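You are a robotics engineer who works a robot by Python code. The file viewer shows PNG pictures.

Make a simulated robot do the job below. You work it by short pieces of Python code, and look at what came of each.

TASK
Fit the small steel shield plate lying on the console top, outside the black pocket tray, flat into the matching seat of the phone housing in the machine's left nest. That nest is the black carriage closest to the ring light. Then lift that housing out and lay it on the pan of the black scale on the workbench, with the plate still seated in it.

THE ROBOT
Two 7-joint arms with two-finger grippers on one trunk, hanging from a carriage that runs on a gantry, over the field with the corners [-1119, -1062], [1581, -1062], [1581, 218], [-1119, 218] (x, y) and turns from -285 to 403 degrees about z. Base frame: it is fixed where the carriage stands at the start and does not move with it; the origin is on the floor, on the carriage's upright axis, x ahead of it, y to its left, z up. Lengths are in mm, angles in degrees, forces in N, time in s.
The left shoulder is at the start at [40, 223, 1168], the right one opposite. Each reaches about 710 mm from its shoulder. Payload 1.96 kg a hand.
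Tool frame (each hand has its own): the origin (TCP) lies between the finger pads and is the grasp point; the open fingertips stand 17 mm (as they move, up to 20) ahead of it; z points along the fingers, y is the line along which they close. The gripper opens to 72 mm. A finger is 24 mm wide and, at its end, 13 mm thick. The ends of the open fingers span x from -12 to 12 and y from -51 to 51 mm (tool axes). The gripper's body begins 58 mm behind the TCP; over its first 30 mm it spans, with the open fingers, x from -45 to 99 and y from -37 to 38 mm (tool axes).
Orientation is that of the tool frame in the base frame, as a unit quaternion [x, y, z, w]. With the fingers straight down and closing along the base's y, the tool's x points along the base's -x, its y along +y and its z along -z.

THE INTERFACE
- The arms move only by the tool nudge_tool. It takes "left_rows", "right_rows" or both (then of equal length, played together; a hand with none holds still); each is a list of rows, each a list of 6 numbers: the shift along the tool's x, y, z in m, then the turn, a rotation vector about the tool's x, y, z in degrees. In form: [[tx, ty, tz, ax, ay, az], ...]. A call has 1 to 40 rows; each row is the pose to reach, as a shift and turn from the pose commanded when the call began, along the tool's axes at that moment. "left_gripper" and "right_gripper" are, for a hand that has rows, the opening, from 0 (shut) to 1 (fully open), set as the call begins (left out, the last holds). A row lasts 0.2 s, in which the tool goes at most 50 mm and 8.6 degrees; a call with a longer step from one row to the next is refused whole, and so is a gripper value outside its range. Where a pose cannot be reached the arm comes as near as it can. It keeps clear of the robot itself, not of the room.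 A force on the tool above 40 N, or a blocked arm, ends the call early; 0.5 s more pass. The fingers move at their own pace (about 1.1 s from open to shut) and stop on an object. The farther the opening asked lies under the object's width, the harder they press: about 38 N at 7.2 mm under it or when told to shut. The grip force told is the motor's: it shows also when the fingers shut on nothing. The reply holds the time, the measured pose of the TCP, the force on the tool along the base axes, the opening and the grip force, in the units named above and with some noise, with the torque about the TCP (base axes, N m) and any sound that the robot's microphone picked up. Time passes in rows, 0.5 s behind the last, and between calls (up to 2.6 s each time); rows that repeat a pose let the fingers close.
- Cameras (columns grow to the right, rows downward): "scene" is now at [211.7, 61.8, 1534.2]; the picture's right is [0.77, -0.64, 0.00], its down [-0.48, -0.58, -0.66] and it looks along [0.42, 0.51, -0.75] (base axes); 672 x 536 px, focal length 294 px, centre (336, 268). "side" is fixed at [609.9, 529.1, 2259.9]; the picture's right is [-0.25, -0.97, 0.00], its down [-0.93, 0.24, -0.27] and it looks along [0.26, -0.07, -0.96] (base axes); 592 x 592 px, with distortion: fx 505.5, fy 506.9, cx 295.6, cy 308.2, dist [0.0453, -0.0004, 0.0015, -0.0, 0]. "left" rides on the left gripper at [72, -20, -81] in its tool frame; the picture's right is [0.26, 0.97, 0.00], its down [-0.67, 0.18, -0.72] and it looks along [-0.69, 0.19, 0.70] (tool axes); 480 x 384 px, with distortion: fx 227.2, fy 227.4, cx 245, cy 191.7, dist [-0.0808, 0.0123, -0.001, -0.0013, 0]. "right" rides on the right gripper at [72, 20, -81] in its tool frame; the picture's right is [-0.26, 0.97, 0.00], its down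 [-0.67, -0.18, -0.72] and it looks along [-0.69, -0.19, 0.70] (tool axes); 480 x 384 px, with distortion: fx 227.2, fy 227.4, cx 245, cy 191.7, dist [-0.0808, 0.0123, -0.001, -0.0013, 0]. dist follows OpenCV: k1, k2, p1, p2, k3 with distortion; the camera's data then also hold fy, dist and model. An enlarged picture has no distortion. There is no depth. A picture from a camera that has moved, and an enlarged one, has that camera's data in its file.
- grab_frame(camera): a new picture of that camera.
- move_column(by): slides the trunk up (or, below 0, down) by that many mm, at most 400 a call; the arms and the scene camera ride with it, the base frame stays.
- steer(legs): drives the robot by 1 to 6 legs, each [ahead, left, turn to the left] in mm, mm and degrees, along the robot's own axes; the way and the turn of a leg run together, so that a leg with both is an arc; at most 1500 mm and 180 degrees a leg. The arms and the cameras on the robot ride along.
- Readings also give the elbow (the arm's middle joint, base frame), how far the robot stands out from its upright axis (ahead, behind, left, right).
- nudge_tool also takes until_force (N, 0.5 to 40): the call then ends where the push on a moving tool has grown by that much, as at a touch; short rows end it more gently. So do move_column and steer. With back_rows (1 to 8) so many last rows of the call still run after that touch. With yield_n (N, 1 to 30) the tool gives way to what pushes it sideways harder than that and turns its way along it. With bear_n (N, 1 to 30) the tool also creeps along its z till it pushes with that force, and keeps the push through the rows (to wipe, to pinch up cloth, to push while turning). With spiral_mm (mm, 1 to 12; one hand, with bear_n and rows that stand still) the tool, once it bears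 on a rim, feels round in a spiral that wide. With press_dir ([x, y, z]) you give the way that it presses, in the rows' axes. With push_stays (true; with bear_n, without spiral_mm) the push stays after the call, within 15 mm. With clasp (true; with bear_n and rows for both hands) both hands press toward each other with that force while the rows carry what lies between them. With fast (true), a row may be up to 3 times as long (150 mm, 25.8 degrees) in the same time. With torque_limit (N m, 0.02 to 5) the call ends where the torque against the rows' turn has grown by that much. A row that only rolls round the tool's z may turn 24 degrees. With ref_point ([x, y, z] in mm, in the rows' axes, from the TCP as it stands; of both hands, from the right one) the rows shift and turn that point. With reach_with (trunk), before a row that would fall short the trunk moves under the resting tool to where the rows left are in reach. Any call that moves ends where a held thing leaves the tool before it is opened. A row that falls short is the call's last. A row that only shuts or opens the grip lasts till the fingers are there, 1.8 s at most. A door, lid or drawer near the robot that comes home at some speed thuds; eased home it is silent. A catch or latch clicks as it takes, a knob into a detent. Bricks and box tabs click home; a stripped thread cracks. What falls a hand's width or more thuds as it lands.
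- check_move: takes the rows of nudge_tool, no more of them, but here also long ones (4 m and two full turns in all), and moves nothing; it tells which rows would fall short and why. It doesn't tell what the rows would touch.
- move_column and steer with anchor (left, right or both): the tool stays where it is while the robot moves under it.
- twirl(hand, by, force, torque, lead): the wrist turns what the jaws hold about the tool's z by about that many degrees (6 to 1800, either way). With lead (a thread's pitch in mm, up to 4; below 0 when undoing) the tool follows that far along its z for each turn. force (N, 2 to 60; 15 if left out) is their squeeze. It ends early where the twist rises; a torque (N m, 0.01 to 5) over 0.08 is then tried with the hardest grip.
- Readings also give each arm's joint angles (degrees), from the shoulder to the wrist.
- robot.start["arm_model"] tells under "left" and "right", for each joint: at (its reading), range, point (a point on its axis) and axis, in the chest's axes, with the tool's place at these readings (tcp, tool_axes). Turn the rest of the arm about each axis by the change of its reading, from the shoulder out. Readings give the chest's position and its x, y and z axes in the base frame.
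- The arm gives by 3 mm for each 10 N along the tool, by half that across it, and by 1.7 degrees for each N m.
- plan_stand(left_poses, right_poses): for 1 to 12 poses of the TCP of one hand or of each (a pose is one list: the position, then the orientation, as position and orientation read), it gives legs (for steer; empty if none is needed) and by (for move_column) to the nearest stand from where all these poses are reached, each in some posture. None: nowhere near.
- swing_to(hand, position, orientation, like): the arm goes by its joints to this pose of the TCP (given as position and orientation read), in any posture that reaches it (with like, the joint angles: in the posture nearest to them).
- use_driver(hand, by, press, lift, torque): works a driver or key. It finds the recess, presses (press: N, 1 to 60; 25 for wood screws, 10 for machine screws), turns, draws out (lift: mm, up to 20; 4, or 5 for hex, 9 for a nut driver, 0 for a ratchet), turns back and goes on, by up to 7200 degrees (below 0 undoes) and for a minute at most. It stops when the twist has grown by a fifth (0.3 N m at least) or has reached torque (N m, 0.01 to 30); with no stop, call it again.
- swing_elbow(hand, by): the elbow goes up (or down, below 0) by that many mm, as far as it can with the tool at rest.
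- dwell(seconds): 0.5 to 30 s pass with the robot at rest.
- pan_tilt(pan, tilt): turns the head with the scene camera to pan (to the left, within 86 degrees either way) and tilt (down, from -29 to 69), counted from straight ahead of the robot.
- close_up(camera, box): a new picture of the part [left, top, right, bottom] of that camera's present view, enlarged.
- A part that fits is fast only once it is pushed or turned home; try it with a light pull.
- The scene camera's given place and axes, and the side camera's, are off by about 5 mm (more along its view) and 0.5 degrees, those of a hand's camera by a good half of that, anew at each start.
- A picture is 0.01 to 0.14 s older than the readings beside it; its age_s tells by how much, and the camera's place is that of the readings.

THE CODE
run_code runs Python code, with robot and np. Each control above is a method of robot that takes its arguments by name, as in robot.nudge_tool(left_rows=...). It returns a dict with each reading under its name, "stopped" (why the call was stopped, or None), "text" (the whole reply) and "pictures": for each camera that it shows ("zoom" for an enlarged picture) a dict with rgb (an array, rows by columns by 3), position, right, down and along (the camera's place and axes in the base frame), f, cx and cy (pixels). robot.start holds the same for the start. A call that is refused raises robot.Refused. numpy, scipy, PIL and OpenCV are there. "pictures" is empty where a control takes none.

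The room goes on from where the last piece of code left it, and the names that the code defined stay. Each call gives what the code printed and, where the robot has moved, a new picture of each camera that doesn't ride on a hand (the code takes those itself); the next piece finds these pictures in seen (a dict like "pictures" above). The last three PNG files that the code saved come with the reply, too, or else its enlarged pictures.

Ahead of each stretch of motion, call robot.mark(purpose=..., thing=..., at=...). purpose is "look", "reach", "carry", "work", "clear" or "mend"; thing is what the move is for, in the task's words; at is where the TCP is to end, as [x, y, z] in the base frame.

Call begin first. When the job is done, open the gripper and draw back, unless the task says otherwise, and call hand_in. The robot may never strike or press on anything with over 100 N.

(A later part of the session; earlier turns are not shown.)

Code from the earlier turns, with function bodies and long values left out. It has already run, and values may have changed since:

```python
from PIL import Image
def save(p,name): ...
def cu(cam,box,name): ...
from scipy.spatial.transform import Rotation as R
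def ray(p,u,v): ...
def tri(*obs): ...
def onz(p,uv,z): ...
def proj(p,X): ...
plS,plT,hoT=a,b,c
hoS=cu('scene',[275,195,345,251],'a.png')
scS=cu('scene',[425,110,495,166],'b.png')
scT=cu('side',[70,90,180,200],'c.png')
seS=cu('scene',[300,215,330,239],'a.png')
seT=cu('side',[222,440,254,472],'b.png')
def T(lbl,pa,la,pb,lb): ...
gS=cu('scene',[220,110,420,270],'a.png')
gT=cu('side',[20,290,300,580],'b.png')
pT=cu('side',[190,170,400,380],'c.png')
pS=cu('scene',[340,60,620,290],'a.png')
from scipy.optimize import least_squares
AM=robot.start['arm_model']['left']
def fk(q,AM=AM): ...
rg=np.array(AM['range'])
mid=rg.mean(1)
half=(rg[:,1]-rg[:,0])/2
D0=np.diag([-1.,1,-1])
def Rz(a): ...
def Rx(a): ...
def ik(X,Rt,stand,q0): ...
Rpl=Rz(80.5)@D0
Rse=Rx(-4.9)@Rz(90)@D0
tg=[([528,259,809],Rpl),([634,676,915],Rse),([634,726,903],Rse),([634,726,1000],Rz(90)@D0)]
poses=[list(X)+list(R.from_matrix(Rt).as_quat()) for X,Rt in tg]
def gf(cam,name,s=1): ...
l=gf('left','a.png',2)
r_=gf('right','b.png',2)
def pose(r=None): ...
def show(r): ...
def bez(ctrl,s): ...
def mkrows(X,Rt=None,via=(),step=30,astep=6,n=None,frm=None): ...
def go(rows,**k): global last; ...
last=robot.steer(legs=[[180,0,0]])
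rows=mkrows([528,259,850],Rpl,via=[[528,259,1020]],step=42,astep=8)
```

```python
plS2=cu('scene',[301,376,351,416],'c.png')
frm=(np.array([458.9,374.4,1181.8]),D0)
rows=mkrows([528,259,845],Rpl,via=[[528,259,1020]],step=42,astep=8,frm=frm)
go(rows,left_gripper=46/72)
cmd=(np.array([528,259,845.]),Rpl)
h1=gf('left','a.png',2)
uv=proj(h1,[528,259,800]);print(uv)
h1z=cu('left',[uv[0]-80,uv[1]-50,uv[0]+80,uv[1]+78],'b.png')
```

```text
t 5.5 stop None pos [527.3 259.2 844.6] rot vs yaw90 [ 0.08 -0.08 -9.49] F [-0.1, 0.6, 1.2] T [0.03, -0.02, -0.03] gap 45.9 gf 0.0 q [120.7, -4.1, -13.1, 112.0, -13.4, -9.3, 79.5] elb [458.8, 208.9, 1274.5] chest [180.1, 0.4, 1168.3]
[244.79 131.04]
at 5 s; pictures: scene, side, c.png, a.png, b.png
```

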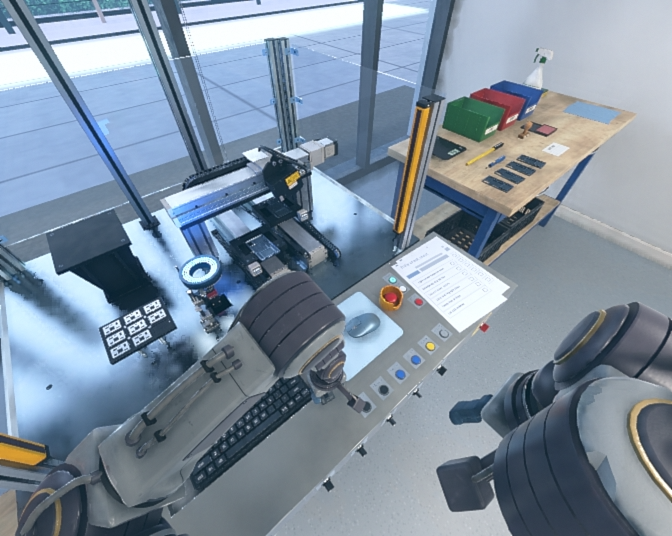

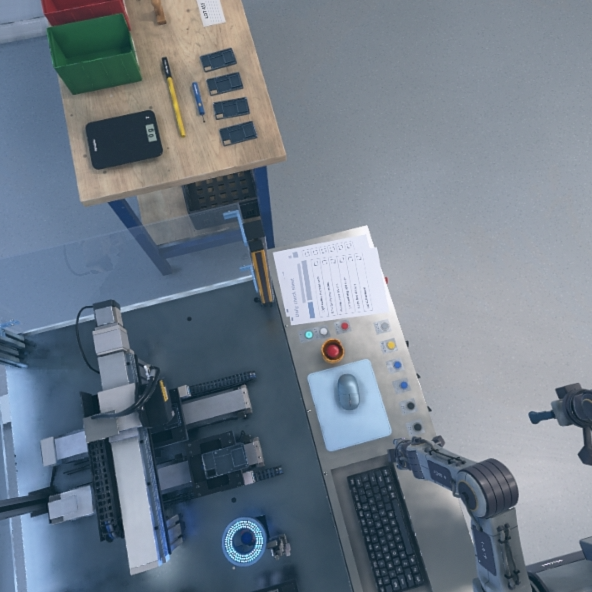

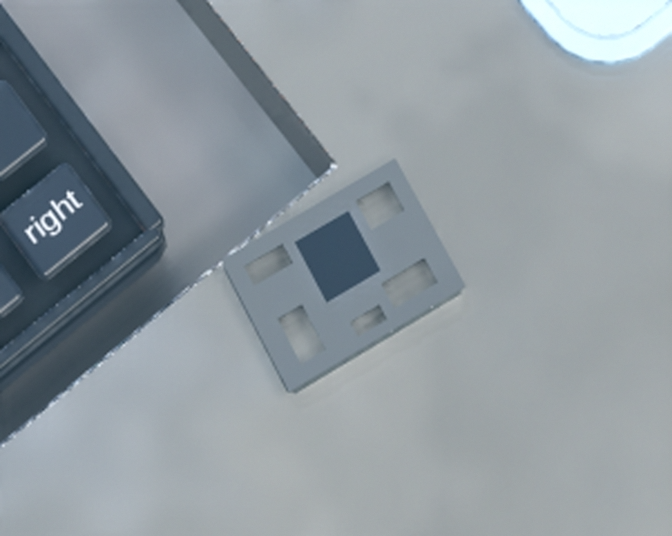

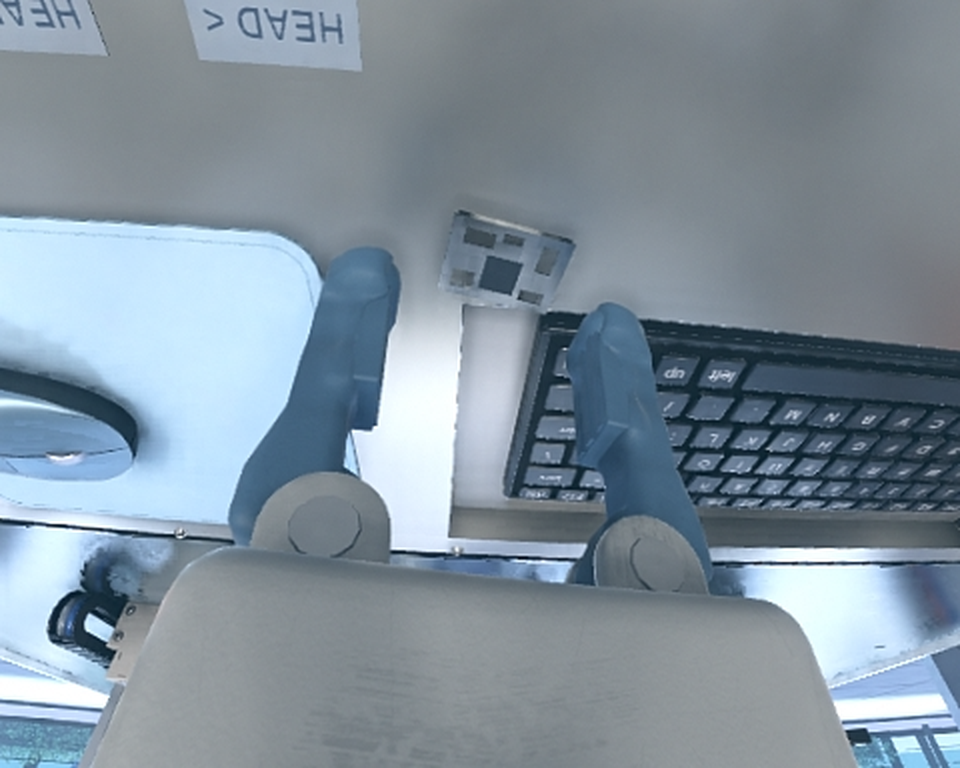

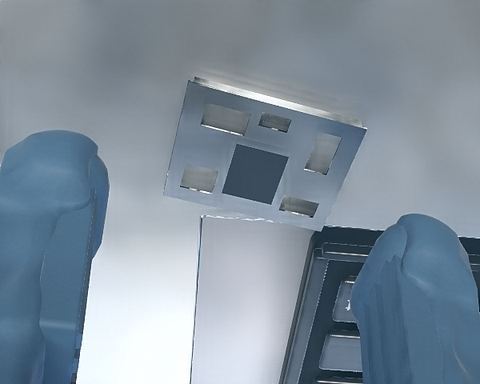

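```python
def cu2(cam,box,name,s=2):
    p=list(robot.close_up(camera=cam,box=[float(v) for v in box])['pictures'].values())[0]
    p=dict(p)
    im=Image.fromarray(np.array(p['rgb']).astype(np.uint8))
    im=im.resize((im.width*s,im.height*s),Image.LANCZOS)
    p['rgb']=np.array(im);p['f']*=s;p['cx']=(p['cx']+.5)*s-.5;p['cy']=(p['cy']+.5)*s-.5
    im.save(name);return p
hp=cu2('left',[213,98,293,162],'a.png')
f1=cu2('left',[120,115,255,223],'b.png')
f2=cu2('left',[245,140,370,240],'c.png')
print({k:v for k,v in hp.items() if k!='rgb'});print({k:v for k,v in h1.items() if k!='rgb'})
```

```text
{'position': array([535.3, 184.4, 925.5]), 'right': array([-1. , -0.1,  0. ]), 'down': array([-0.07,  0.69,  0.72]), 'along': array([-0.07,  0.71, -0.7 ]), 'f': 2661.4, 'cx': 383.3, 'cy': 1115.9, 'age_s': 0.028}
{'position': array([535.3, 184.4, 925.5]), 'right': array([-1. , -0.1,  0. ]), 'down': array([-0.07,  0.69,  0.72]), 'along': array([-0.07,  0.71, -0.7 ]), 'f': 227.2, 'cx': 245.0, 'cy': 191.7, 'fy': 227.4, 'dist': array([-0.08,  0.01, -0.  , -0.  ,  0.  ]), 'model': 'radial', 'age_s': 0.028}
at 5 s; pictures: a.png, b.png, c.png
```

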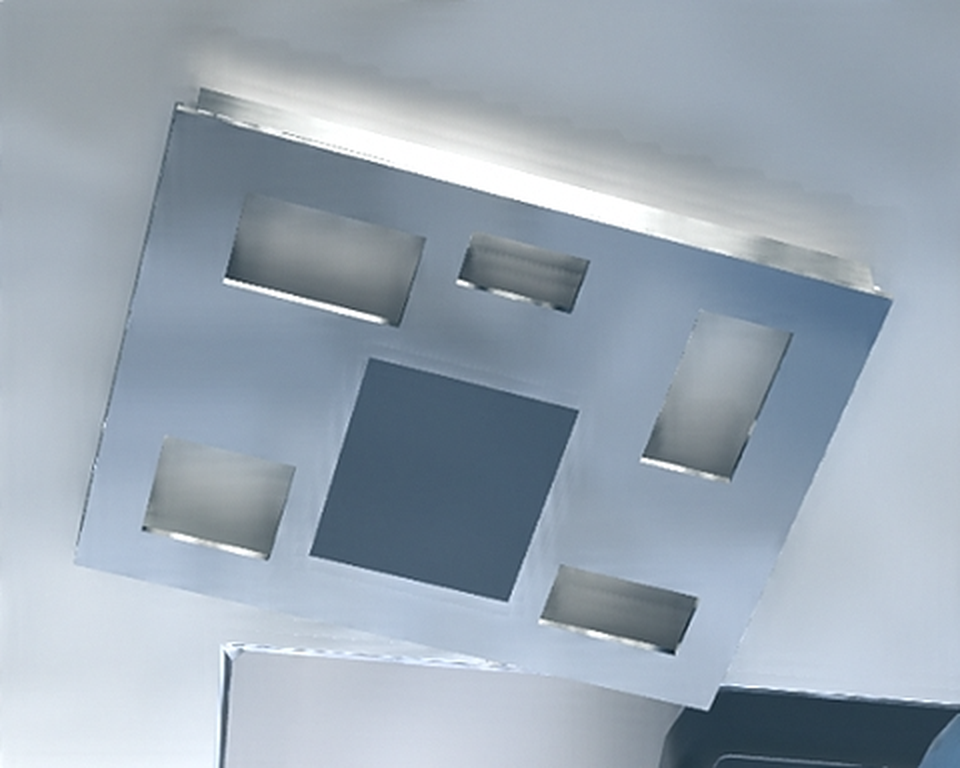

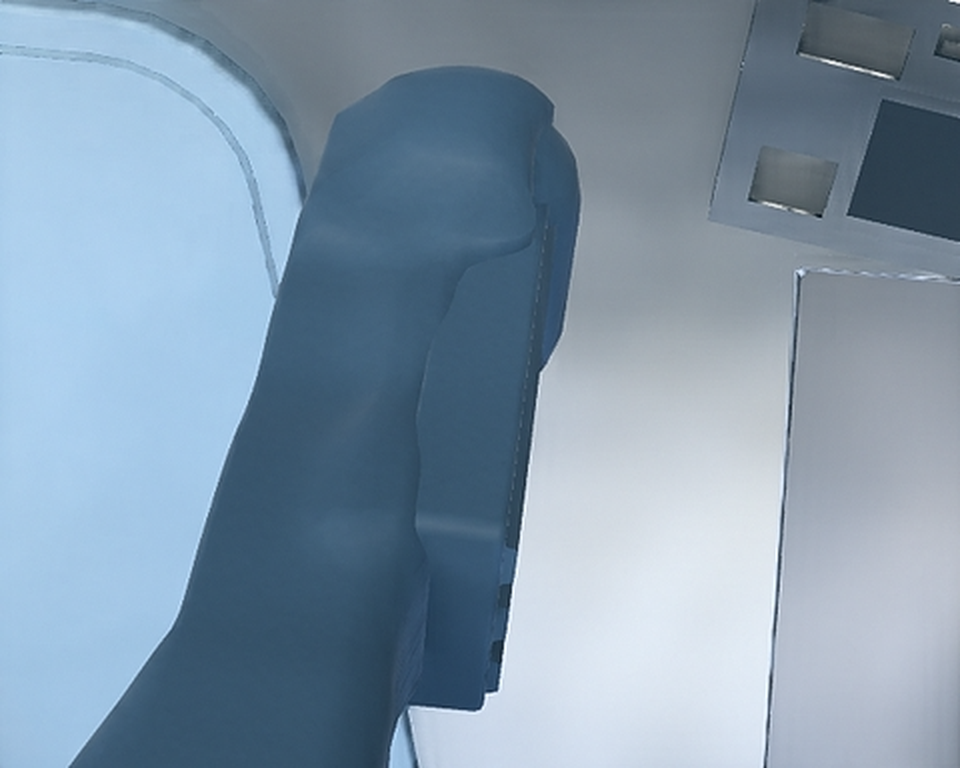

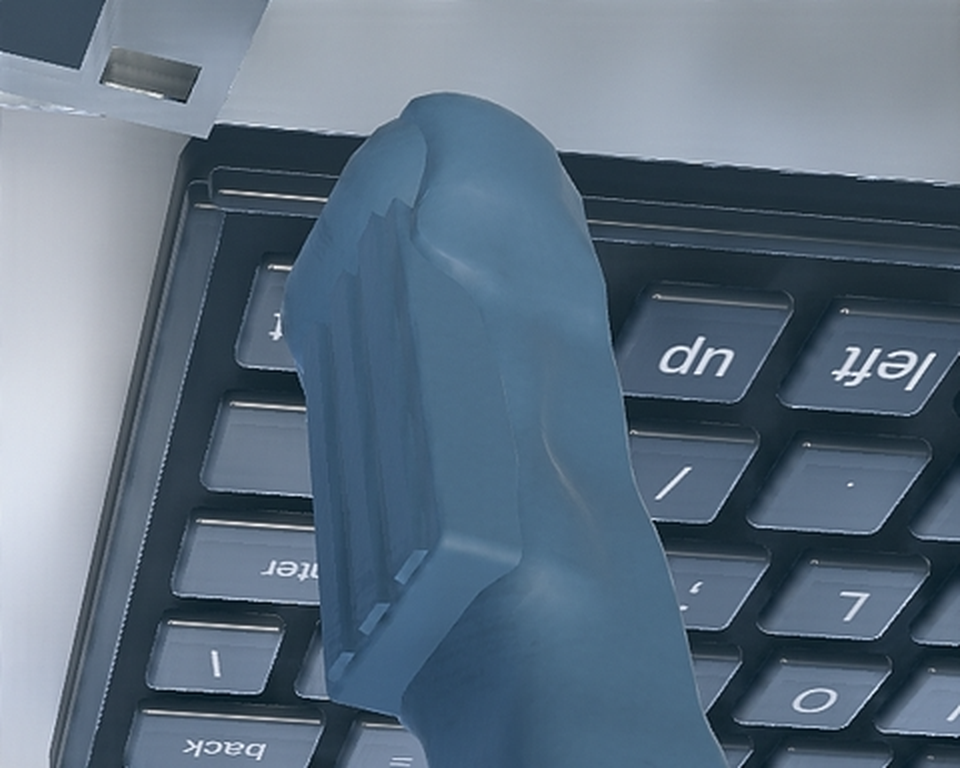

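```python
def camR(p): return np.array([p['right'],p['down'],p['along']],float).T
CT=np.array([72,-20,-81.])
p_,R_=pose()
print('cam in tool',R_.T@(h1['position']-p_))
CR=R_.T@camR(h1);U,_,Vt=np.linalg.svd(CR);CR=U@Vt
print(np.round(CR,4).tolist())
def tl(p):
    q=dict(p);q['position']=CT;q['right'],q['down'],q['along']=CR.T;return q
def sym(pa,a,pb,b):
    o,d1=ray(tl(pa),*a);o,d2=ray(tl(pb),*b)
    M=np.diag([1,-1,1])
    s=np.linalg.lstsq(np.c_[d1,-M@d2],M@o-o,rcond=None)[0]
    return o+s[0]*d1,o+s[1]*d2
print(sym(f1,(535,203),f2,(413,208)))
print(sym(f1,(415,520),f2,(520,555)))
print(sym(f1,(517,548),f2,(416,550)))
print(sym(f1,(553,105),f2,(410,100)))
print(sym(f1,(470,66),f2,(450,93)))
print(sym(h1,(324/2,526/2),h1,(656/2,563/2)))
uvs=[(75,563),(176,108),(891,302),(708,711)]
for z in (791,793,795):
    Q=np.array([onz(hp,uv,z) for uv in uvs]);print(z,Q.mean(0),np.array([np.linalg.norm(Q[i]-Q[i-1]) for i in range(4)]))
d=(Q[0]+Q[1]-Q[2]-Q[3]);print(np.degrees(np.arctan2(d[1],d[0])))
d=(Q[0]-Q[1]-Q[2]+Q[3]);print(np.degrees(np.arctan2(d[1],d[0])))
Q=np.array([onz(hp,uv,793) for uv in uvs]);print(Q);print((Q-p_)@R_)
for h in (2,2.5,3,3.5): print(h,R_.T@(onz(hp,(201,87),793-h)-Q[1]),R_.T@(onz(hp,(868,267),793-h)-Q[2]))
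```

```text
cam in tool [ 72.33 -20.33 -80.98]
[[0.2614, -0.6734, -0.6915], [0.9652, 0.181, 0.1887], [-0.0019, -0.7168, 0.6973]]
(array([  7.42, -27.43,  10.4 ]), array([ 7.13, 27.43, 10.19]))
(array([  5.83, -29.3 , -19.19]), array([  5.82,  29.3 , -19.21]))
(array([  4.25, -23.66, -18.45]), array([  4.06,  23.66, -18.65]))
(array([  9.52, -27.8 ,  19.56]), array([ 9.61, 27.8 , 19.61]))
(array([  5.28, -35.05,  29.11]), array([ 5.19, 35.05, 29.06]))
(array([  6.22, -27.36, -50.28]), array([  6.25,  27.36, -50.19]))
791 [522.36 266.1  791.  ] [40.32 29.09 40.38 29.03]
793 [522.55 264.89 793.  ] [39.72 28.66 39.78 28.6 ]
795 [522.74 263.67 795.  ] [39.12 28.23 39.18 28.17]
-10.193884180924496
80.45534398306825
[[544.47 275.51 793.  ]
 [539.75 247.24 793.  ]
 [500.6  254.31 793.  ]
 [505.37 282.51 793.  ]]
[[-18.84 -14.18  51.65]
 [  9.83 -14.18  51.6 ]
 [  9.31  25.59  51.55]
 [-19.29  25.54  51.6 ]]
2 [0.5  1.11 2.  ] [ 0.66 -1.34  2.  ]
2.5 [0.27 1.14 2.5 ] [ 0.43 -1.18  2.5 ]
3 [0.04 1.17 3.  ] [ 0.2  -1.01  3.  ]
3.5 [-0.19  1.19  3.5 ] [-0.04 -0.84  3.5 ]
at 5 s; pictures: none, as the robot has not moved
```

```python
S1=seen['scene']
uv=proj(S1,[634,700,895]);print(uv)
ho3=cu('scene',[uv[0]-25,uv[1]-20,uv[0]+25,uv[1]+20],'a.png')
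r1=gf('right','x.png');uv=proj(r1,[528,259,795]);print(uv)
rz=cu2('right',[uv[0]-40,max(0,uv[1]-32),uv[0]+40,max(0,uv[1]-32)+64],'b.png')
tk=cu('side',[440,440,592,592],'c.png')
def ony(p,uv,y):
    o,d=ray(p,*uv);return o+d*(y-o[1])/d[1]
for uv in [(416,550),(395,579),(377,604),(359,630),(345,653),(331,677)]: print(ony(tl(f2),uv,23.66))
```

```text
[263.69 248.34]
[388.77 -27.86]
[  4.06  23.66 -18.64]
[  1.18  23.66 -18.6 ]
[ -1.39  23.66 -18.57]
[ -4.08  23.66 -18.6 ]
[ -6.29  23.66 -18.8 ]
[ -8.59  23.66 -19.06]
at 5 s; pictures: x.png, b.png, c.png
```

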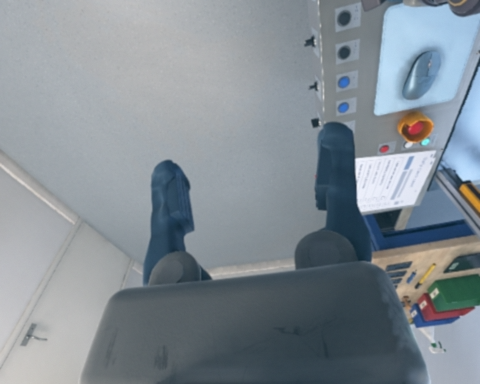

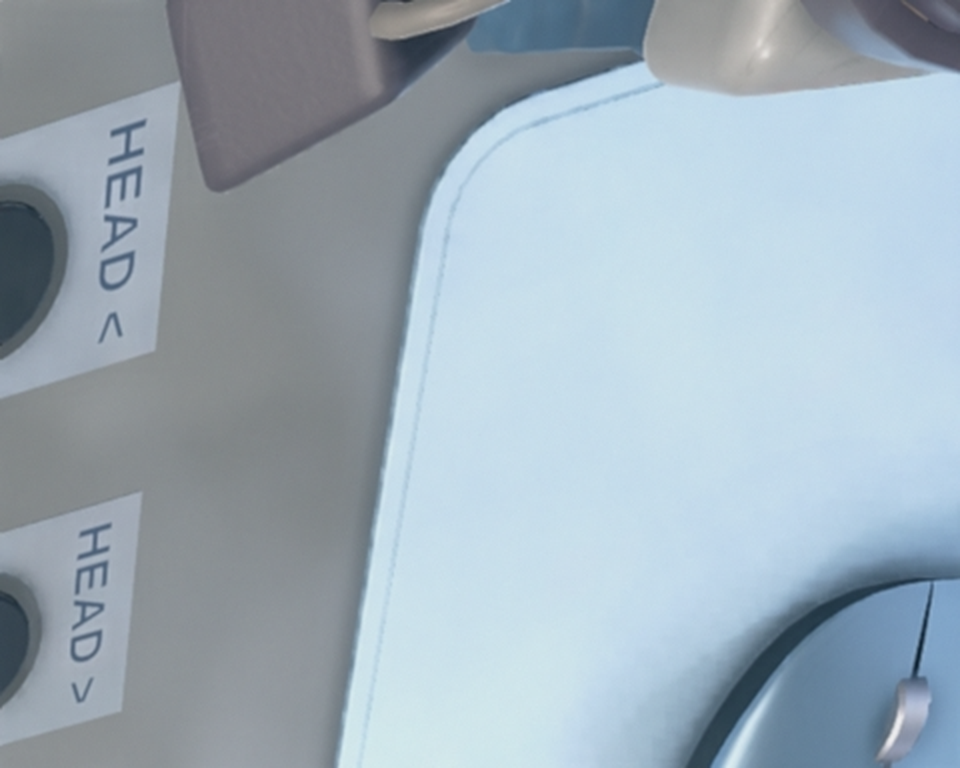

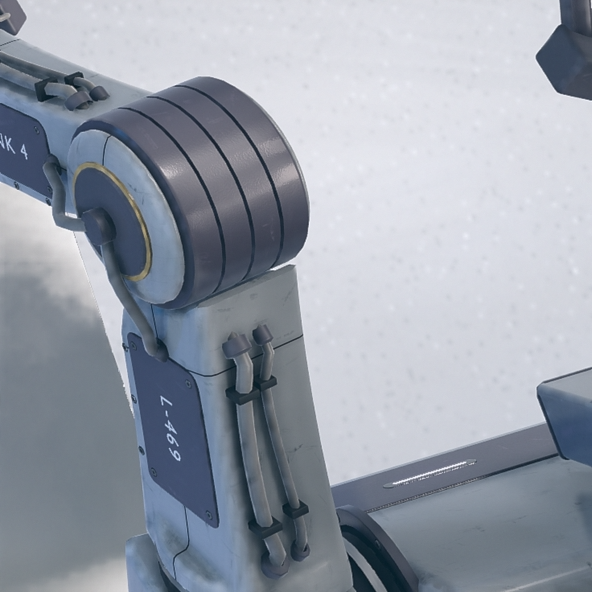

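```python
def crop(p,box,s,name):
    im=Image.fromarray(np.array(p['rgb']).astype(np.uint8)).crop(box)
    im.resize((im.width*s,im.height*s),Image.BICUBIC).save(name)
crop(l,(110,100,270,250),6,'a.png')
crop(l,(260,130,420,290),6,'b.png')
save(ho3,'c.png')
```

```text
at 5 s; pictures: a.png, b.png, c.png
```

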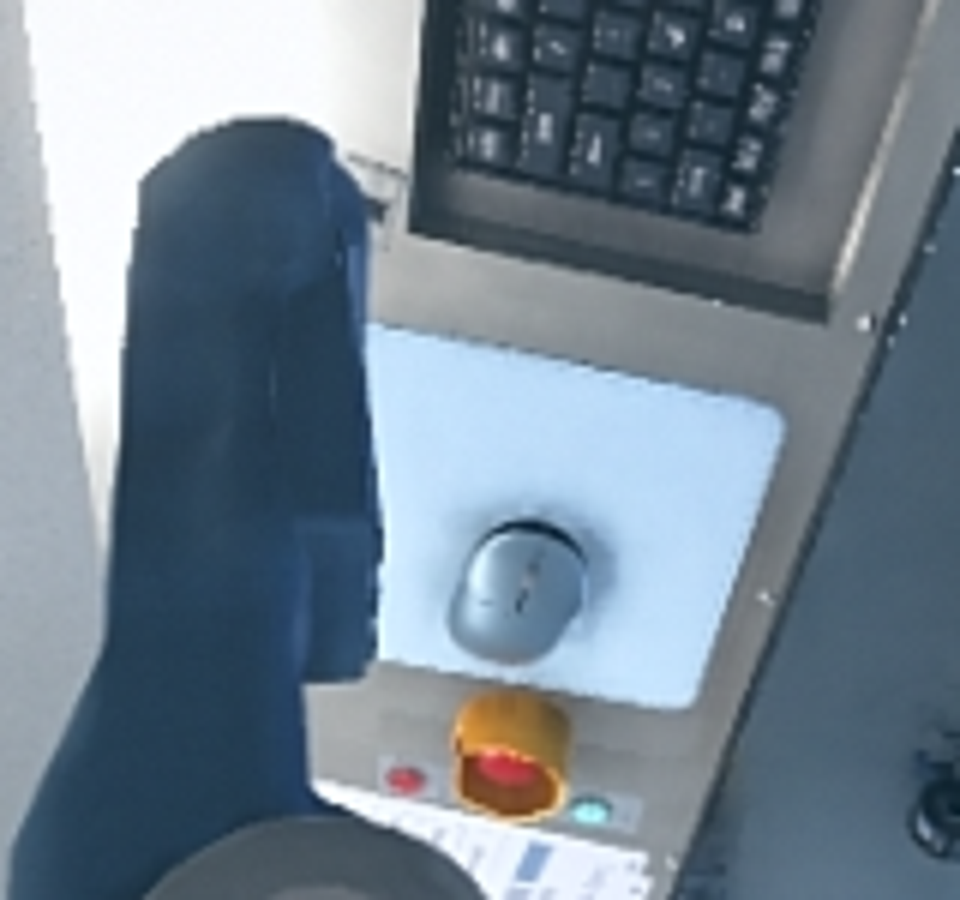

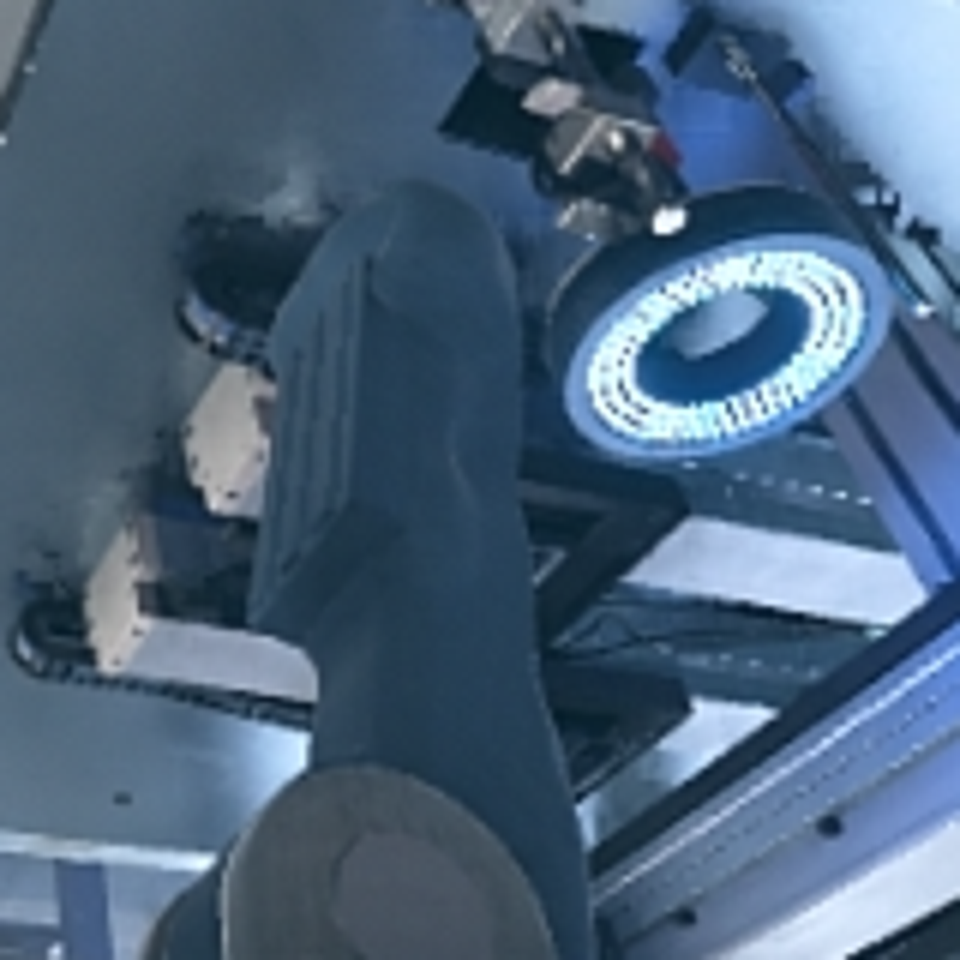

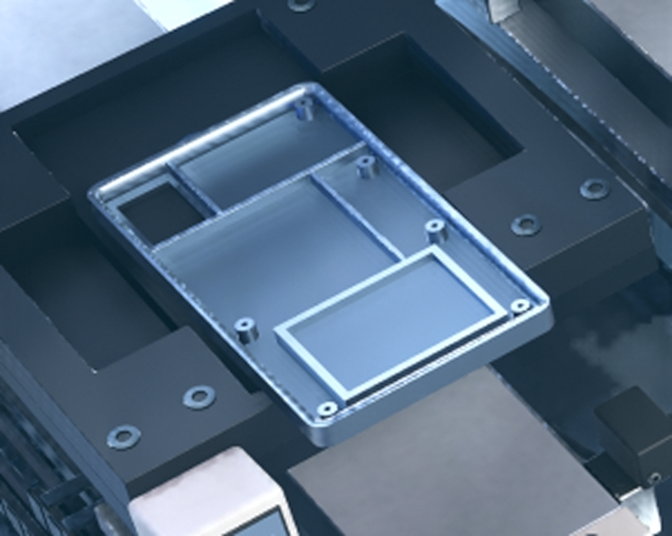

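```python
def cr(u,v,x0,y0,s=6): return (x0+(u+.5)/s-.5,y0+(v+.5)/s-.5)
def h2(u,v): return ((u+.5)/2-.5,(v+.5)/2-.5)
print(sym(l,cr(381,540,110,100),l,cr(342,497,260,130)))
print(sym(l,cr(292,522,110,100),l,cr(395,518,260,130)))
print(sym(l,cr(332,143,110,100),l,cr(403,181,260,130)))
OBS=[]  # point, cam, shot, pic, uv, sigma px
def add(names,cam,shot,p,uvs,s):
    for n,uv in zip(names,uvs): OBS.append((n,cam,shot,p,uv,s))
PN=['p0','p1','p2','p3','rc']
add(PN,'S','s0',plS,[(360,171),(436,273),(286,361),(215,258),(303,180)],1.5)
add(PN,'T','t',plT,[(207,183),(343,170),(371,369),(233,381),(183,236)],1.5)
add(PN,'S','s1',plS2,[(395,158),(465,286),(293,391),(223,261),(337,167)],1.5)
add(PN,'L','l1',hp,[(75,563),(176,108),(891,302),(708,711),(221,645)],2.5)
add(['rc','stop','start','estop','scr1','scr2'],'L','l0',l,[cr(409,231,110,100),cr(405,778,110,100),cr(592,810,110,100),cr(508,768,110,100),cr(866,321,110,100),cr(764,596,110,100)],.5)
add(['hole','br1','br2'],'L','l0',l,[cr(122,798,260,130),cr(829,826,260,130),cr(686,916,260,130)],.5)
add(['start','stop','hole','scr2'],'S','s0',pS,[(215,453),(276,495),(118,319),(88,499)],1.)
add(['start','stop'],'T','t',pT,[(335,463),(435,438)],1.)
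add(['br1','br2','hole'],'S','s0',gS,[(103,250),(189,215),(559,291)],1.5)
add(['br1','br2','hole'],'T','t',gT,[(287,486),(272,396),(353,60)],1.5)
BN=['b0','b1','b2','b3','o0','o1','o2','o3']
add(BN,'S','s0',seS,[(371,175),(480,254),(286,357),(177,275),(376,193),(470,262),(306,347),(213,277)],1.5)
add(BN,'T','t',seT,[(132,196),(351,136),(420,439),(199,500),(177,209),(366,157),(423,413),(234,465)],1.5)
add(BN,'S','s1',ho3,[(435,226),(520,305),(327,409),(246,325),(438,245),(508,313),(346,400),(275,328)],1.5)
add(['n0','n1','n2','n3'],'S','s0',hoS,[(505,229),(462,251),(264,355),(218,379)],1)
add(['n0','n1','n2','n3'],'T','t',hoT,[(319,106),(332,160),(387,409),(400,466)],1)
add(['n0','n1','n2','n3'],'S','s1',ho3,[(594,188),(526,224),(199,396),(123,437)],1)
add(['rc'],'R','r0',r_,[h2(776,153)],.7)
add(['stop','start'],'R','r1',r1,[(384,149),(432,134)],.8)
add(['lab1','lab2'],'R','r1',rz,[(156,351),(142,492)],3)
add(['lab1','lab2','scr1','scr2'],'L','l1',h1,[h2(199,59),h2(107,55),h2(457,551),h2(181,533)],.6)
t2=cu('side',[170,400,330,592],'x.png')
add(['scr1','scr2'],'T','t',t2,[(533,230),(481,35)],1)
add(['k0','k1','k2'],'S','s0',scS,[(540,284),(474,320),(105,266)],1.5)
add(['k0','k1','k2'],'T','t',scT,[(446,181),(465,268),(185,441)],1.5)
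def BA(OBS,verbose=True):
    from collections import Counter
    cnt={}
    for o in OBS: cnt.setdefault(o[0],set()).add(o[2])
    O=[o for o in OBS if len(cnt[o[0]])>1]
    pts=sorted({o[0] for o in O});cams=sorted({o[1] for o in O});shots=sorted({o[2] for o in O})
    X0=np.array([tri(*[(o[3],o[4]) for o in O if o[0]==n])[0] for n in pts])
    pre=[]
    for n,c,s,p,uv,sg in O:
        o,d=ray(p,*uv);C=camR(p);dc=C.T@d
        pre.append((pts.index(n),cams.index(c),shots.index(s),o,C,dc[:2]/dc[2],sg/p['f']))
    sig={'S':[4,4,7,.4,.4,.4],'T':[4,4,7,.4,.4,.4],'L':[2.3,2.3,4,.25,.25,.25],'R':[2.3,2.3,4,.25,.25,.25]}
    nP,nC,nS=len(pts),len(cams),len(shots)
    def f(x):
        X=x[:3*nP].reshape(-1,3);Cc=x[3*nP:3*nP+6*nC].reshape(-1,6);Ss=x[3*nP+6*nC:].reshape(-1,6);r=[];cache={}
        for i,c,s,o,C,m,sg in pre:
            e=Cc[c]+Ss[s]
            if (c,s) not in cache: cache[c,s]=R.from_rotvec(e[3:],degrees=True).as_matrix().T
            v=cache[c,s]@(C.T@(X[i]-o)-e[:3]);r+=list((v[:2]/v[2]-m)/sg)
        for c in range(nC): r+=list(Cc[c]/sig[cams[c]])
        r+=list((Ss/[.7,.7,.7,.06,.06,.06]).ravel())
        return np.array(r)
    s=least_squares(f,np.r_[X0.ravel(),np.zeros(6*nC+6*nS)],loss='soft_l1',f_scale=2)
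    sd=np.sqrt(np.diag(np.linalg.inv(s.jac.T@s.jac)))
    X=dict(zip(pts,s.x[:3*nP].reshape(-1,3)));Cc=dict(zip(cams,s.x[3*nP:3*nP+6*nC].reshape(-1,6)));Ss=dict(zip(shots,s.x[3*nP+6*nC:].reshape(-1,6)))
    if verbose:
        for i,n in enumerate(pts): print(n,X[n],sd[3*i:3*i+3])
        for i,c in enumerate(cams): print(c,Cc[c],sd[3*nP+6*i:3*nP+6*i+6])
        print(Ss)
        print([(o[0],o[2],s.fun[2*i:2*i+2].round(1)) for i,o in enumerate(O) if abs(s.fun[2*i:2*i+2]).max()>2])
    return X,Cc,Ss
X,Cc,Ss=BA(OBS)
Q=np.array([X[f'p{i}'] for i in range(4)]);print(Q.mean(0),np.array([np.linalg.norm(Q[i]-Q[i-1]) for i in range(4)]))
```

```text
(array([  5.24, -30.48, -19.8 ]), array([  6.03,  30.45, -18.93]))
(array([  3.4 , -36.58, -17.96]), array([  3.56,  36.57, -17.79]))
(array([ 11.08, -42.26,  15.3 ]), array([11.49, 42.26, 15.55]))
b0 [654.13 681.23 917.55] [2.11 2.9  3.63]
b1 [654.15 644.44 919.75] [2.03 2.76 3.5 ]
b2 [605.3  644.47 920.38] [2.01 2.71 3.49]
b3 [605.24 681.3  918.08] [2.1  2.86 3.62]
br1 [ 534.02  846.49 1038.2 ] [3.52 5.4  4.72]
br2 [ 626.48  846.67 1035.17] [3.25 5.19 4.64]
hole [1041.99  724.72  809.65] [4.2  4.49 5.12]
k0 [1660.7   692.98  870.47] [6.55 5.7  5.6 ]
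k1 [1601.73  692.81  870.89] [6.18 5.5  5.41]
k2 [1541.24  867.58  858.49] [6.36 5.95 5.78]
lab1 [611.51 211.72 789.8 ] [3.41 2.12 5.81]
lab2 [633.16 210.94 794.7 ] [3.26 2.   4.66]
n0 [690.33 671.48 913.79] [2.13 2.92 3.62]
n1 [671.64 671.25 914.24] [2.11 2.89 3.61]
n2 [587.48 671.48 915.12] [2.07 2.82 3.61]
n3 [568.7  671.34 915.35] [2.07 2.81 3.61]
o0 [650.42 674.38 918.93] [2.1  2.87 3.6 ]
o1 [650.28 642.72 920.99] [2.02 2.75 3.49]
o2 [609.19 642.9  921.74] [2.   2.71 3.48]
o3 [609.13 674.37 919.8 ] [2.08 2.84 3.6 ]
p0 [543.84 262.97 810.75] [1.67 1.84 3.03]
p1 [539.82 238.01 810.27] [1.7  1.83 3.07]
p2 [505.21 243.94 809.28] [1.71 1.84 3.  ]
p3 [509.27 268.83 809.7 ] [1.67 1.84 2.99]
rc [535.83 269.74 807.14] [1.66 1.84 3.03]
scr1 [527.62 454.89 808.73] [1.75 2.09 3.26]
scr2 [697.08 454.91 814.27] [1.93 2.29 3.53]
start [904.5  398.91 814.87] [2.98 2.68 4.62]
stop [906.8  290.23 810.42] [2.77 2.52 4.17]
L [ 2.66 -0.98 -3.23 -0.34 -0.77 -1.77] [1.95 2.   2.66 0.2  0.25 0.34]
R [ 0.05  3.36  6.19 -0.45 -0.23  0.34] [2.   2.74 4.14 0.31 0.24 0.28]
S [22.34  0.02 -4.85  0.22 -1.24  0.8 ] [4.05 2.89 3.86 0.21 0.26 0.25]
T [10.23 -0.08 20.15 -0.27  0.15  0.18] [6.   3.6  6.61 0.17 0.24 0.24]
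{'l0': array([ 0.28, -0.03, -0.56, -0.04,  0.  , -0.09]), 'l1': array([-0.06, -0.06,  0.45,  0.02, -0.03,  0.05]), 'r0': array([ 0.09,  0.21,  0.05, -0.01,  0.  ,  0.01]), 'r1': array([-0.09,  0.04,  0.1 , -0.01, -0.02,  0.01]), 's0': array([ 0.77, -0.42, -0.43,  0.07,  0.03,  0.03]), 's1': array([-0.47,  0.42,  0.37, -0.06, -0.04, -0.01]), 't': array([ 0.19, -0.  ,  0.12, -0.01,  0.  ,  0.  ])}
[('stop', 'l0', array([-0.6, -3.3])), ('start', 'l0', array([-2.5, -1. ])), ('scr1', 'l0', array([-1.1,  4.3])), ('scr2', 'l0', array([-1.1,  3.1])), ('hole', 'l0', array([-4.9,  1.9])), ('br1', 'l0', array([50.5, -3. ])), ('br2', 'l0', array([35.7, -2.7])), ('start', 's0', array([-1.1, -2.5])), ('scr2', 's0', array([-2.6,  0.3])), ('br1', 's0', array([ 3.2, -6.1])), ('br2', 's0', array([ 2.4, -4.3])), ('br1', 't', array([ 3.2, -2. ])), ('br2', 't', array([ 2.9, -1.1])), ('n2', 't', array([-0.3,  2.2])), ('n3', 't', array([-0.2,  2.2])), ('stop', 'r1', array([ 3.1, -2. ])), ('start', 'r1', array([-4.1,  7.1])), ('scr1', 't', array([-0.3,  2.6]))]
[524.54 253.44 810.  ] [35.08 25.29 35.13 25.22]
at 5 s; pictures: x.png
```

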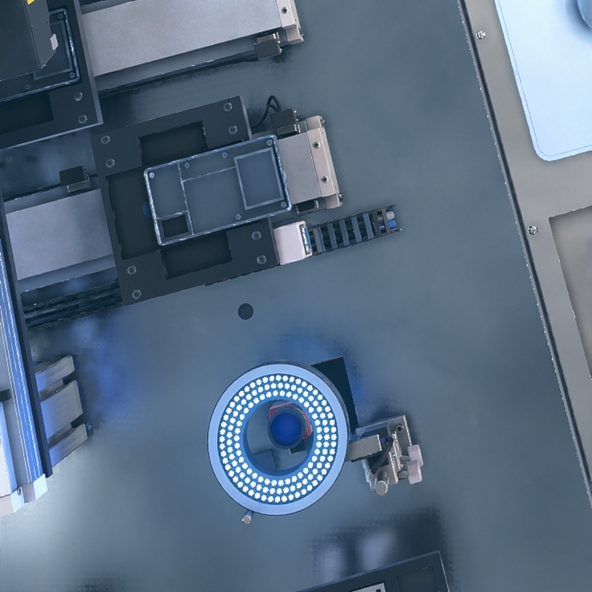

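```python
OBS=[o for o in OBS if not(o[0] in('br1','br2') and o[2]=='l0') and not (o[0] in('start','stop') and o[2]=='r1')]
X,Cc,Ss=BA(OBS)
Q=np.array([X[f'p{i}'] for i in range(4)]);print(Q.mean(0),np.array([np.linalg.norm(Q[i]-Q[i-1]) for i in range(4)]))
print('cam in tool',CT+CR@Cc['L'][:3]); print('plate in tool',R_.T@(Q.mean(0)-p_))
```

```text
b0 [653.19 697.96 901.93] [1.73 2.08 3.26]
b1 [653.06 660.24 905.09] [1.66 1.97 3.16]
b2 [603.19 660.16 905.41] [1.62 1.94 3.14]
b3 [603.25 697.94 902.12] [1.69 2.05 3.24]
br1 [ 526.99  878.01 1006.54] [2.37 3.23 4.21]
br2 [ 623.89  877.02 1006.94] [2.45 3.28 4.24]
hole [1048.32  739.23  798.26] [3.55 3.25 4.53]
k0 [1677.47  709.49  864.91] [5.63 4.29 5.44]
k1 [1617.94  709.47  864.48] [5.28 4.14 5.26]
k2 [1559.73  888.77  846.73] [5.36 4.52 5.58]
lab1 [604.54 216.09 786.93] [3.14 1.95 5.96]
lab2 [626.76 215.63 789.4 ] [3.1  1.8  4.84]
n0 [690.07 688.04 898.59] [1.76 2.1  3.26]
n1 [670.99 687.77 898.92] [1.73 2.08 3.25]
n2 [585.31 687.81 899.14] [1.67 2.02 3.22]
n3 [566.19 687.62 899.23] [1.66 2.01 3.21]
o0 [649.36 690.93 903.49] [1.71 2.06 3.24]
o1 [649.09 658.48 906.38] [1.65 1.97 3.16]
o2 [607.15 658.56 906.87] [1.62 1.94 3.14]
o3 [607.2  690.84 904.09] [1.68 2.03 3.22]
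p0 [541.11 271.04 801.55] [1.33 1.46 2.89]
p1 [536.85 245.67 801.26] [1.34 1.47 2.93]
p2 [501.61 251.76 801.53] [1.35 1.46 2.88]
p3 [505.92 276.98 801.68] [1.33 1.46 2.87]
rc [532.94 277.95 798.05] [1.32 1.46 2.89]
scr1 [526.3 465.3 799.9] [1.4  1.61 3.04]
scr2 [698.8  465.16 800.32] [1.59 1.79 3.19]
start [911.15 407.98 800.02] [2.32 2.07 3.92]
stop [910.15 299.13 800.16] [2.33 2.02 3.91]
L [ 2.14 -0.12  6.33 -0.12 -0.08 -0.16] [1.5  1.9  2.42 0.16 0.17 0.2 ]
R [-0.13  1.68  1.15 -0.2  -0.01  0.09] [1.95 2.2  3.31 0.24 0.21 0.23]
S [ 0.   -2.53 -1.78 -0.01 -0.36  0.13] [2.66 2.8  3.3  0.19 0.18 0.2 ]
T [ 0.43  1.32  1.83 -0.21  0.07  0.16] [3.62 3.54 4.97 0.16 0.16 0.18]
{'l0': array([-0.01,  0.21, -0.09, -0.01, -0.  , -0.  ]), 'l1': array([ 0.19, -0.22,  0.24,  0.01, -0.  , -0.  ]), 'r0': array([ 0.1 ,  0.26,  0.07, -0.02,  0.  ,  0.01]), 'r1': array([-0.11, -0.11, -0.03,  0.01, -0.  , -0.01]), 's0': array([ 0.11, -0.1 , -0.05,  0.02, -0.  , -0.01]), 's1': array([-0.11,  0.03,  0.03, -0.02, -0.01,  0.01]), 't': array([ 0.01,  0.04,  0.02, -0.  ,  0.  ,  0.  ])}
[('p3', 's0', array([-1. , -2.1]))]
[521.37 261.36 801.5 ] [35.69 25.73 35.76 25.59]
cam in tool [ 68.26 -16.76 -76.5 ]
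plate in tool [-1.09  6.26 43.09]
at 5 s; pictures: none, as the robot has not moved
```

```python
def mv(X,Rt=None,via=(),step=30,astep=6,n=None,**k):
    global cmd
    Rt=cmd[1] if Rt is None else Rt
    rows=mkrows(X,Rt,via,step,astep,n,frm=cmd)
    r=go(rows,**k)
    cmd=(np.array(X,float),Rt) if not r['stopped'] else pose()
    return r
robot.mark(purpose='reach',thing='steel shield plate',at=[523,262,819])
tgt=cmd[0]+cmd[1]@np.array([-2.2,5.4,18]);print(tgt)
mv(tgt,n=4)
g1=cu2('left',[165,95,325,223],'a.png')
g1p=cu2('left',[200,120,290,192],'b.png')
```

```text
[523.04 262.06 827.  ]
t 6.8 stop None pos [522.1 260.6 828.2] rot vs yaw90 [ 0.08 -0.08 -9.49] F [0.2, -0.4, 0.1] T [0.0, -0.03, -0.02] gap 45.9 gf 0.1 q [117.4, -3.5, -12.9, 111.1, -13.0, -6.8, 79.1] elb [464.4, 214.9, 1263.9] chest [180.0, 0.4, 1168.3]
at 7 s; pictures: scene, side, a.png, b.png
```

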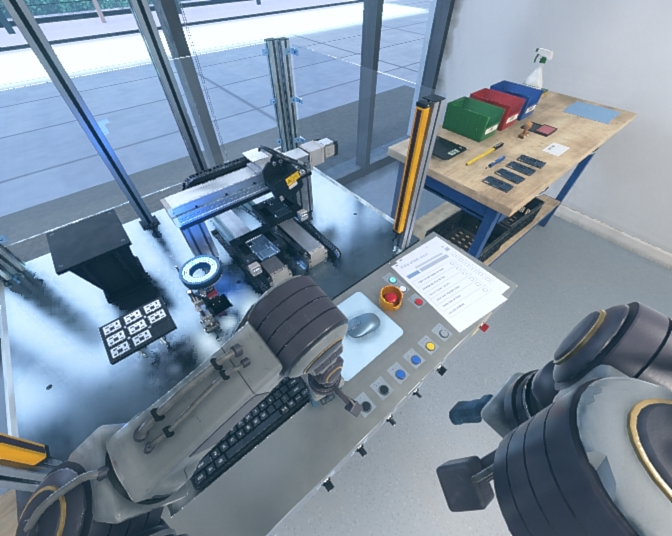

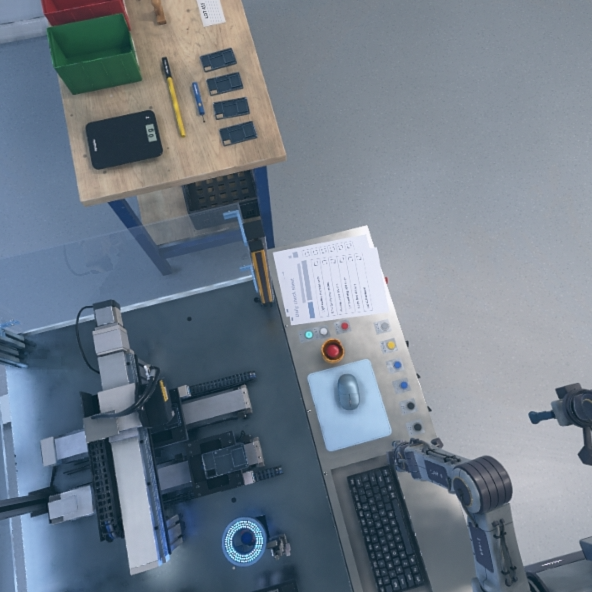

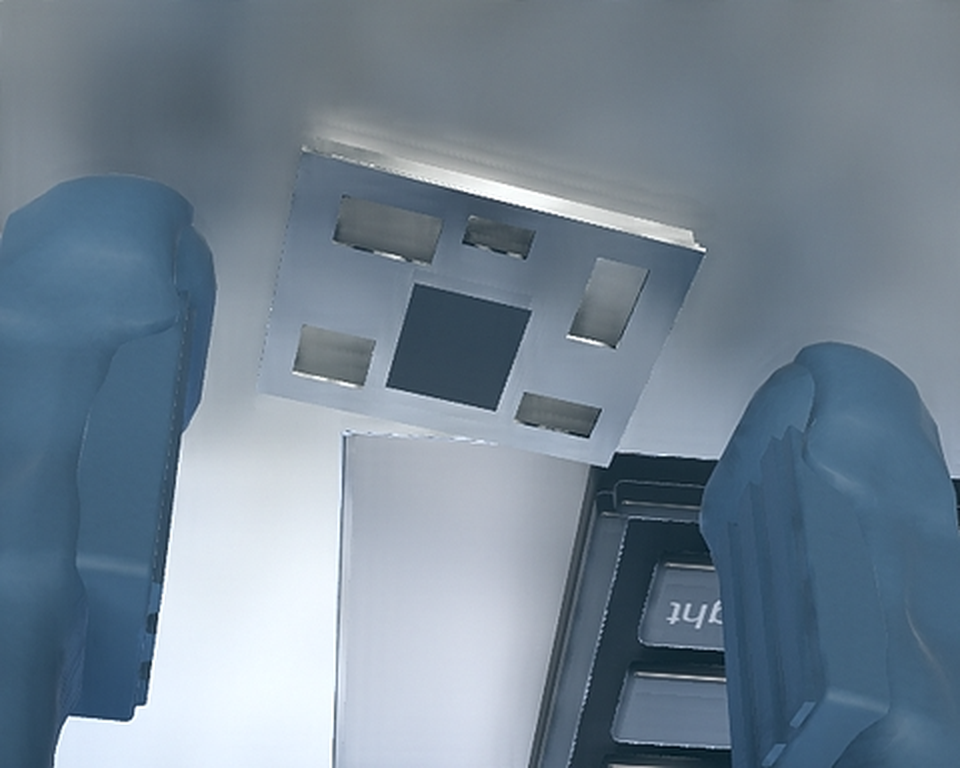

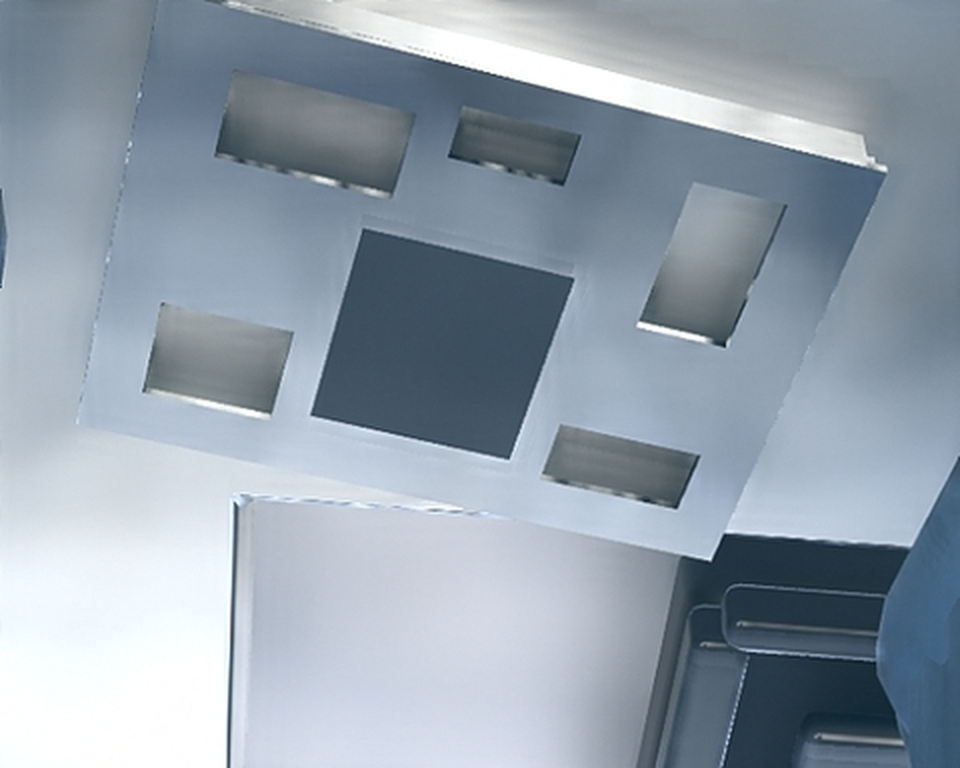

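```python
CT=np.array([67.1,-18,-76.5])
def rect(a,b): return np.array([[-a,-b,0],[a,-b,0],[a,b,0],[-a,b,0]])/2
def fit(p,uvs,M,free=(0,1,2,3,4,5),x0=(0,0,20,0,0,0)):
    q=tl(p);x0=np.array(x0,float);free=list(free)
    def f(v):
        x=x0.copy();x[free]=v
        W=R.from_rotvec(x[3:],degrees=True).apply(M)+x[:3]
        return (np.array([proj(q,w) for w in W])-np.array(uvs)).ravel()
    s=least_squares(f,x0[free]);x=x0.copy();x[free]=s.x
    return x,round(float(np.sqrt(np.mean(s.fun**2))),2)
PM=rect(26,36)
print(fit(hp,[(75,563),(176,108),(891,302),(708,711)],PM))
print(fit(g1,[(257,391),(303,152),(706,251),(608,468)],PM))
print(fit(g1,[(257,391),(303,152),(706,251),(608,468)],PM,free=(0,1,2,5)))
# model of the plate's top features
x,_=fit(hp,[(75,563),(176,108),(891,302),(708,711)],PM)
def onplane(p,uv,x,dz=0):
    o,d=ray(tl(p),*uv);Rm=R.from_rotvec(x[3:],degrees=True).as_matrix()
    o=Rm.T@(o-x[:3]);d=Rm.T@d
    return o+d*(dz-o[2])/d[2]
print(np.array([onplane(hp,uv,x) for uv in [(310,554),(370,358),(578,411),(509,602)]]))
```

```text
(array([-2.95,  5.59, 43.99, -1.14, -0.01,  0.09]), 0.65)
(array([-2.42,  0.25, 26.57, -0.41, -0.05,  0.11]), 0.59)
(array([-2.36,  0.25, 26.48,  0.  ,  0.  ,  0.27]), 0.7)
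[[-9.04 -5.98  0.  ]
 [ 3.01 -5.9   0.  ]
 [ 3.01  5.08  0.  ]
 [-9.05  5.13  0.  ]]
at 7 s; pictures: none, as the robot has not moved
```

```python
zs=[1.5,3.5,5.2,6.4]+list(np.arange(7.1,14,0.6))
rows=[[-0.0018*min(1,(i+1)/3),0.0,z/1000,0,0,0] for i,z in enumerate(zs)]
r=go(rows,until_force=3);print(r['text'])
g2=cu2('left',[165,95,325,223],'a.png')
```

```text
t 9.0 stop stopped in row 9 (left hand): the force on the tool changed by as much as was asked; the commanded pose now lies on the row's line, as far along as the tool got pos [522.9 265.  819.5] rot vs yaw90 [ 0.08 -0.08 -9.49] F [0.7, 0.0, 0.0] T [0.03, -0.01, 0.02] gap 45.9 gf 0.2 q [115.6, -2.8, -13.0, 109.5, -12.9, -6.5, 78.8] elb [466.5, 216.1, 1253.8] chest [180.1, 0.4, 1168.2]
t: 9.0
left_position: [522.9, 265.0, 819.5]
left_orientation: [-0.646, 0.763, 0.0, 0.001]
left_force: [0.7, 0.0, 0.0]
left_torque: [0.03, -0.01, 0.02]
left_finger_gap: 45.9
left_gripper_force: 0.2
left_joint angles: [115.6, -2.8, -13.0, 109.5, -12.9, -6.5, 78.8]
left_elbow: [466.5, 216.1, 1253.8]
right_position: [547.8, 4.9, 1217.8]
right_orientation: [0.0, 1.0, -0.001, -0.001]
right_force: [0.7, -0.2, -0.1]
right_torque: [0.01, 0.0, 0.03]
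right_finger_gap: 72.2
right_gripper_force: 0.0
right_joint angles: [158.2, -14.0, 42.6, 70.3, 42.1, -82.6, 2.4]
right_elbow: [331.1, -144.2, 1391.1]
left joints allow a turn about the tool's z of: [260.0, -120.0]
trunk travel left (down, up): [-491.0, 349.0]
robot x, y, heading: [178.9, -2.6, -0.1]
stands out: [413.0, 94.0, 311.0, 284.0]
chest position: [180.1, 0.4, 1168.2]
chest axes: [[1.0, 0.0, 0.0], [0.0, 1.0, 0.0], [0.0, 0.0, 1.0]]
head pan, tilt: [50.1, 48.6]
stopped in row 9 (left hand): the force on the tool changed by as much as was asked; the commanded pose now lies on the row's line, as far along as the tool got
at 9 s; pictures: scene, side, a.png
```

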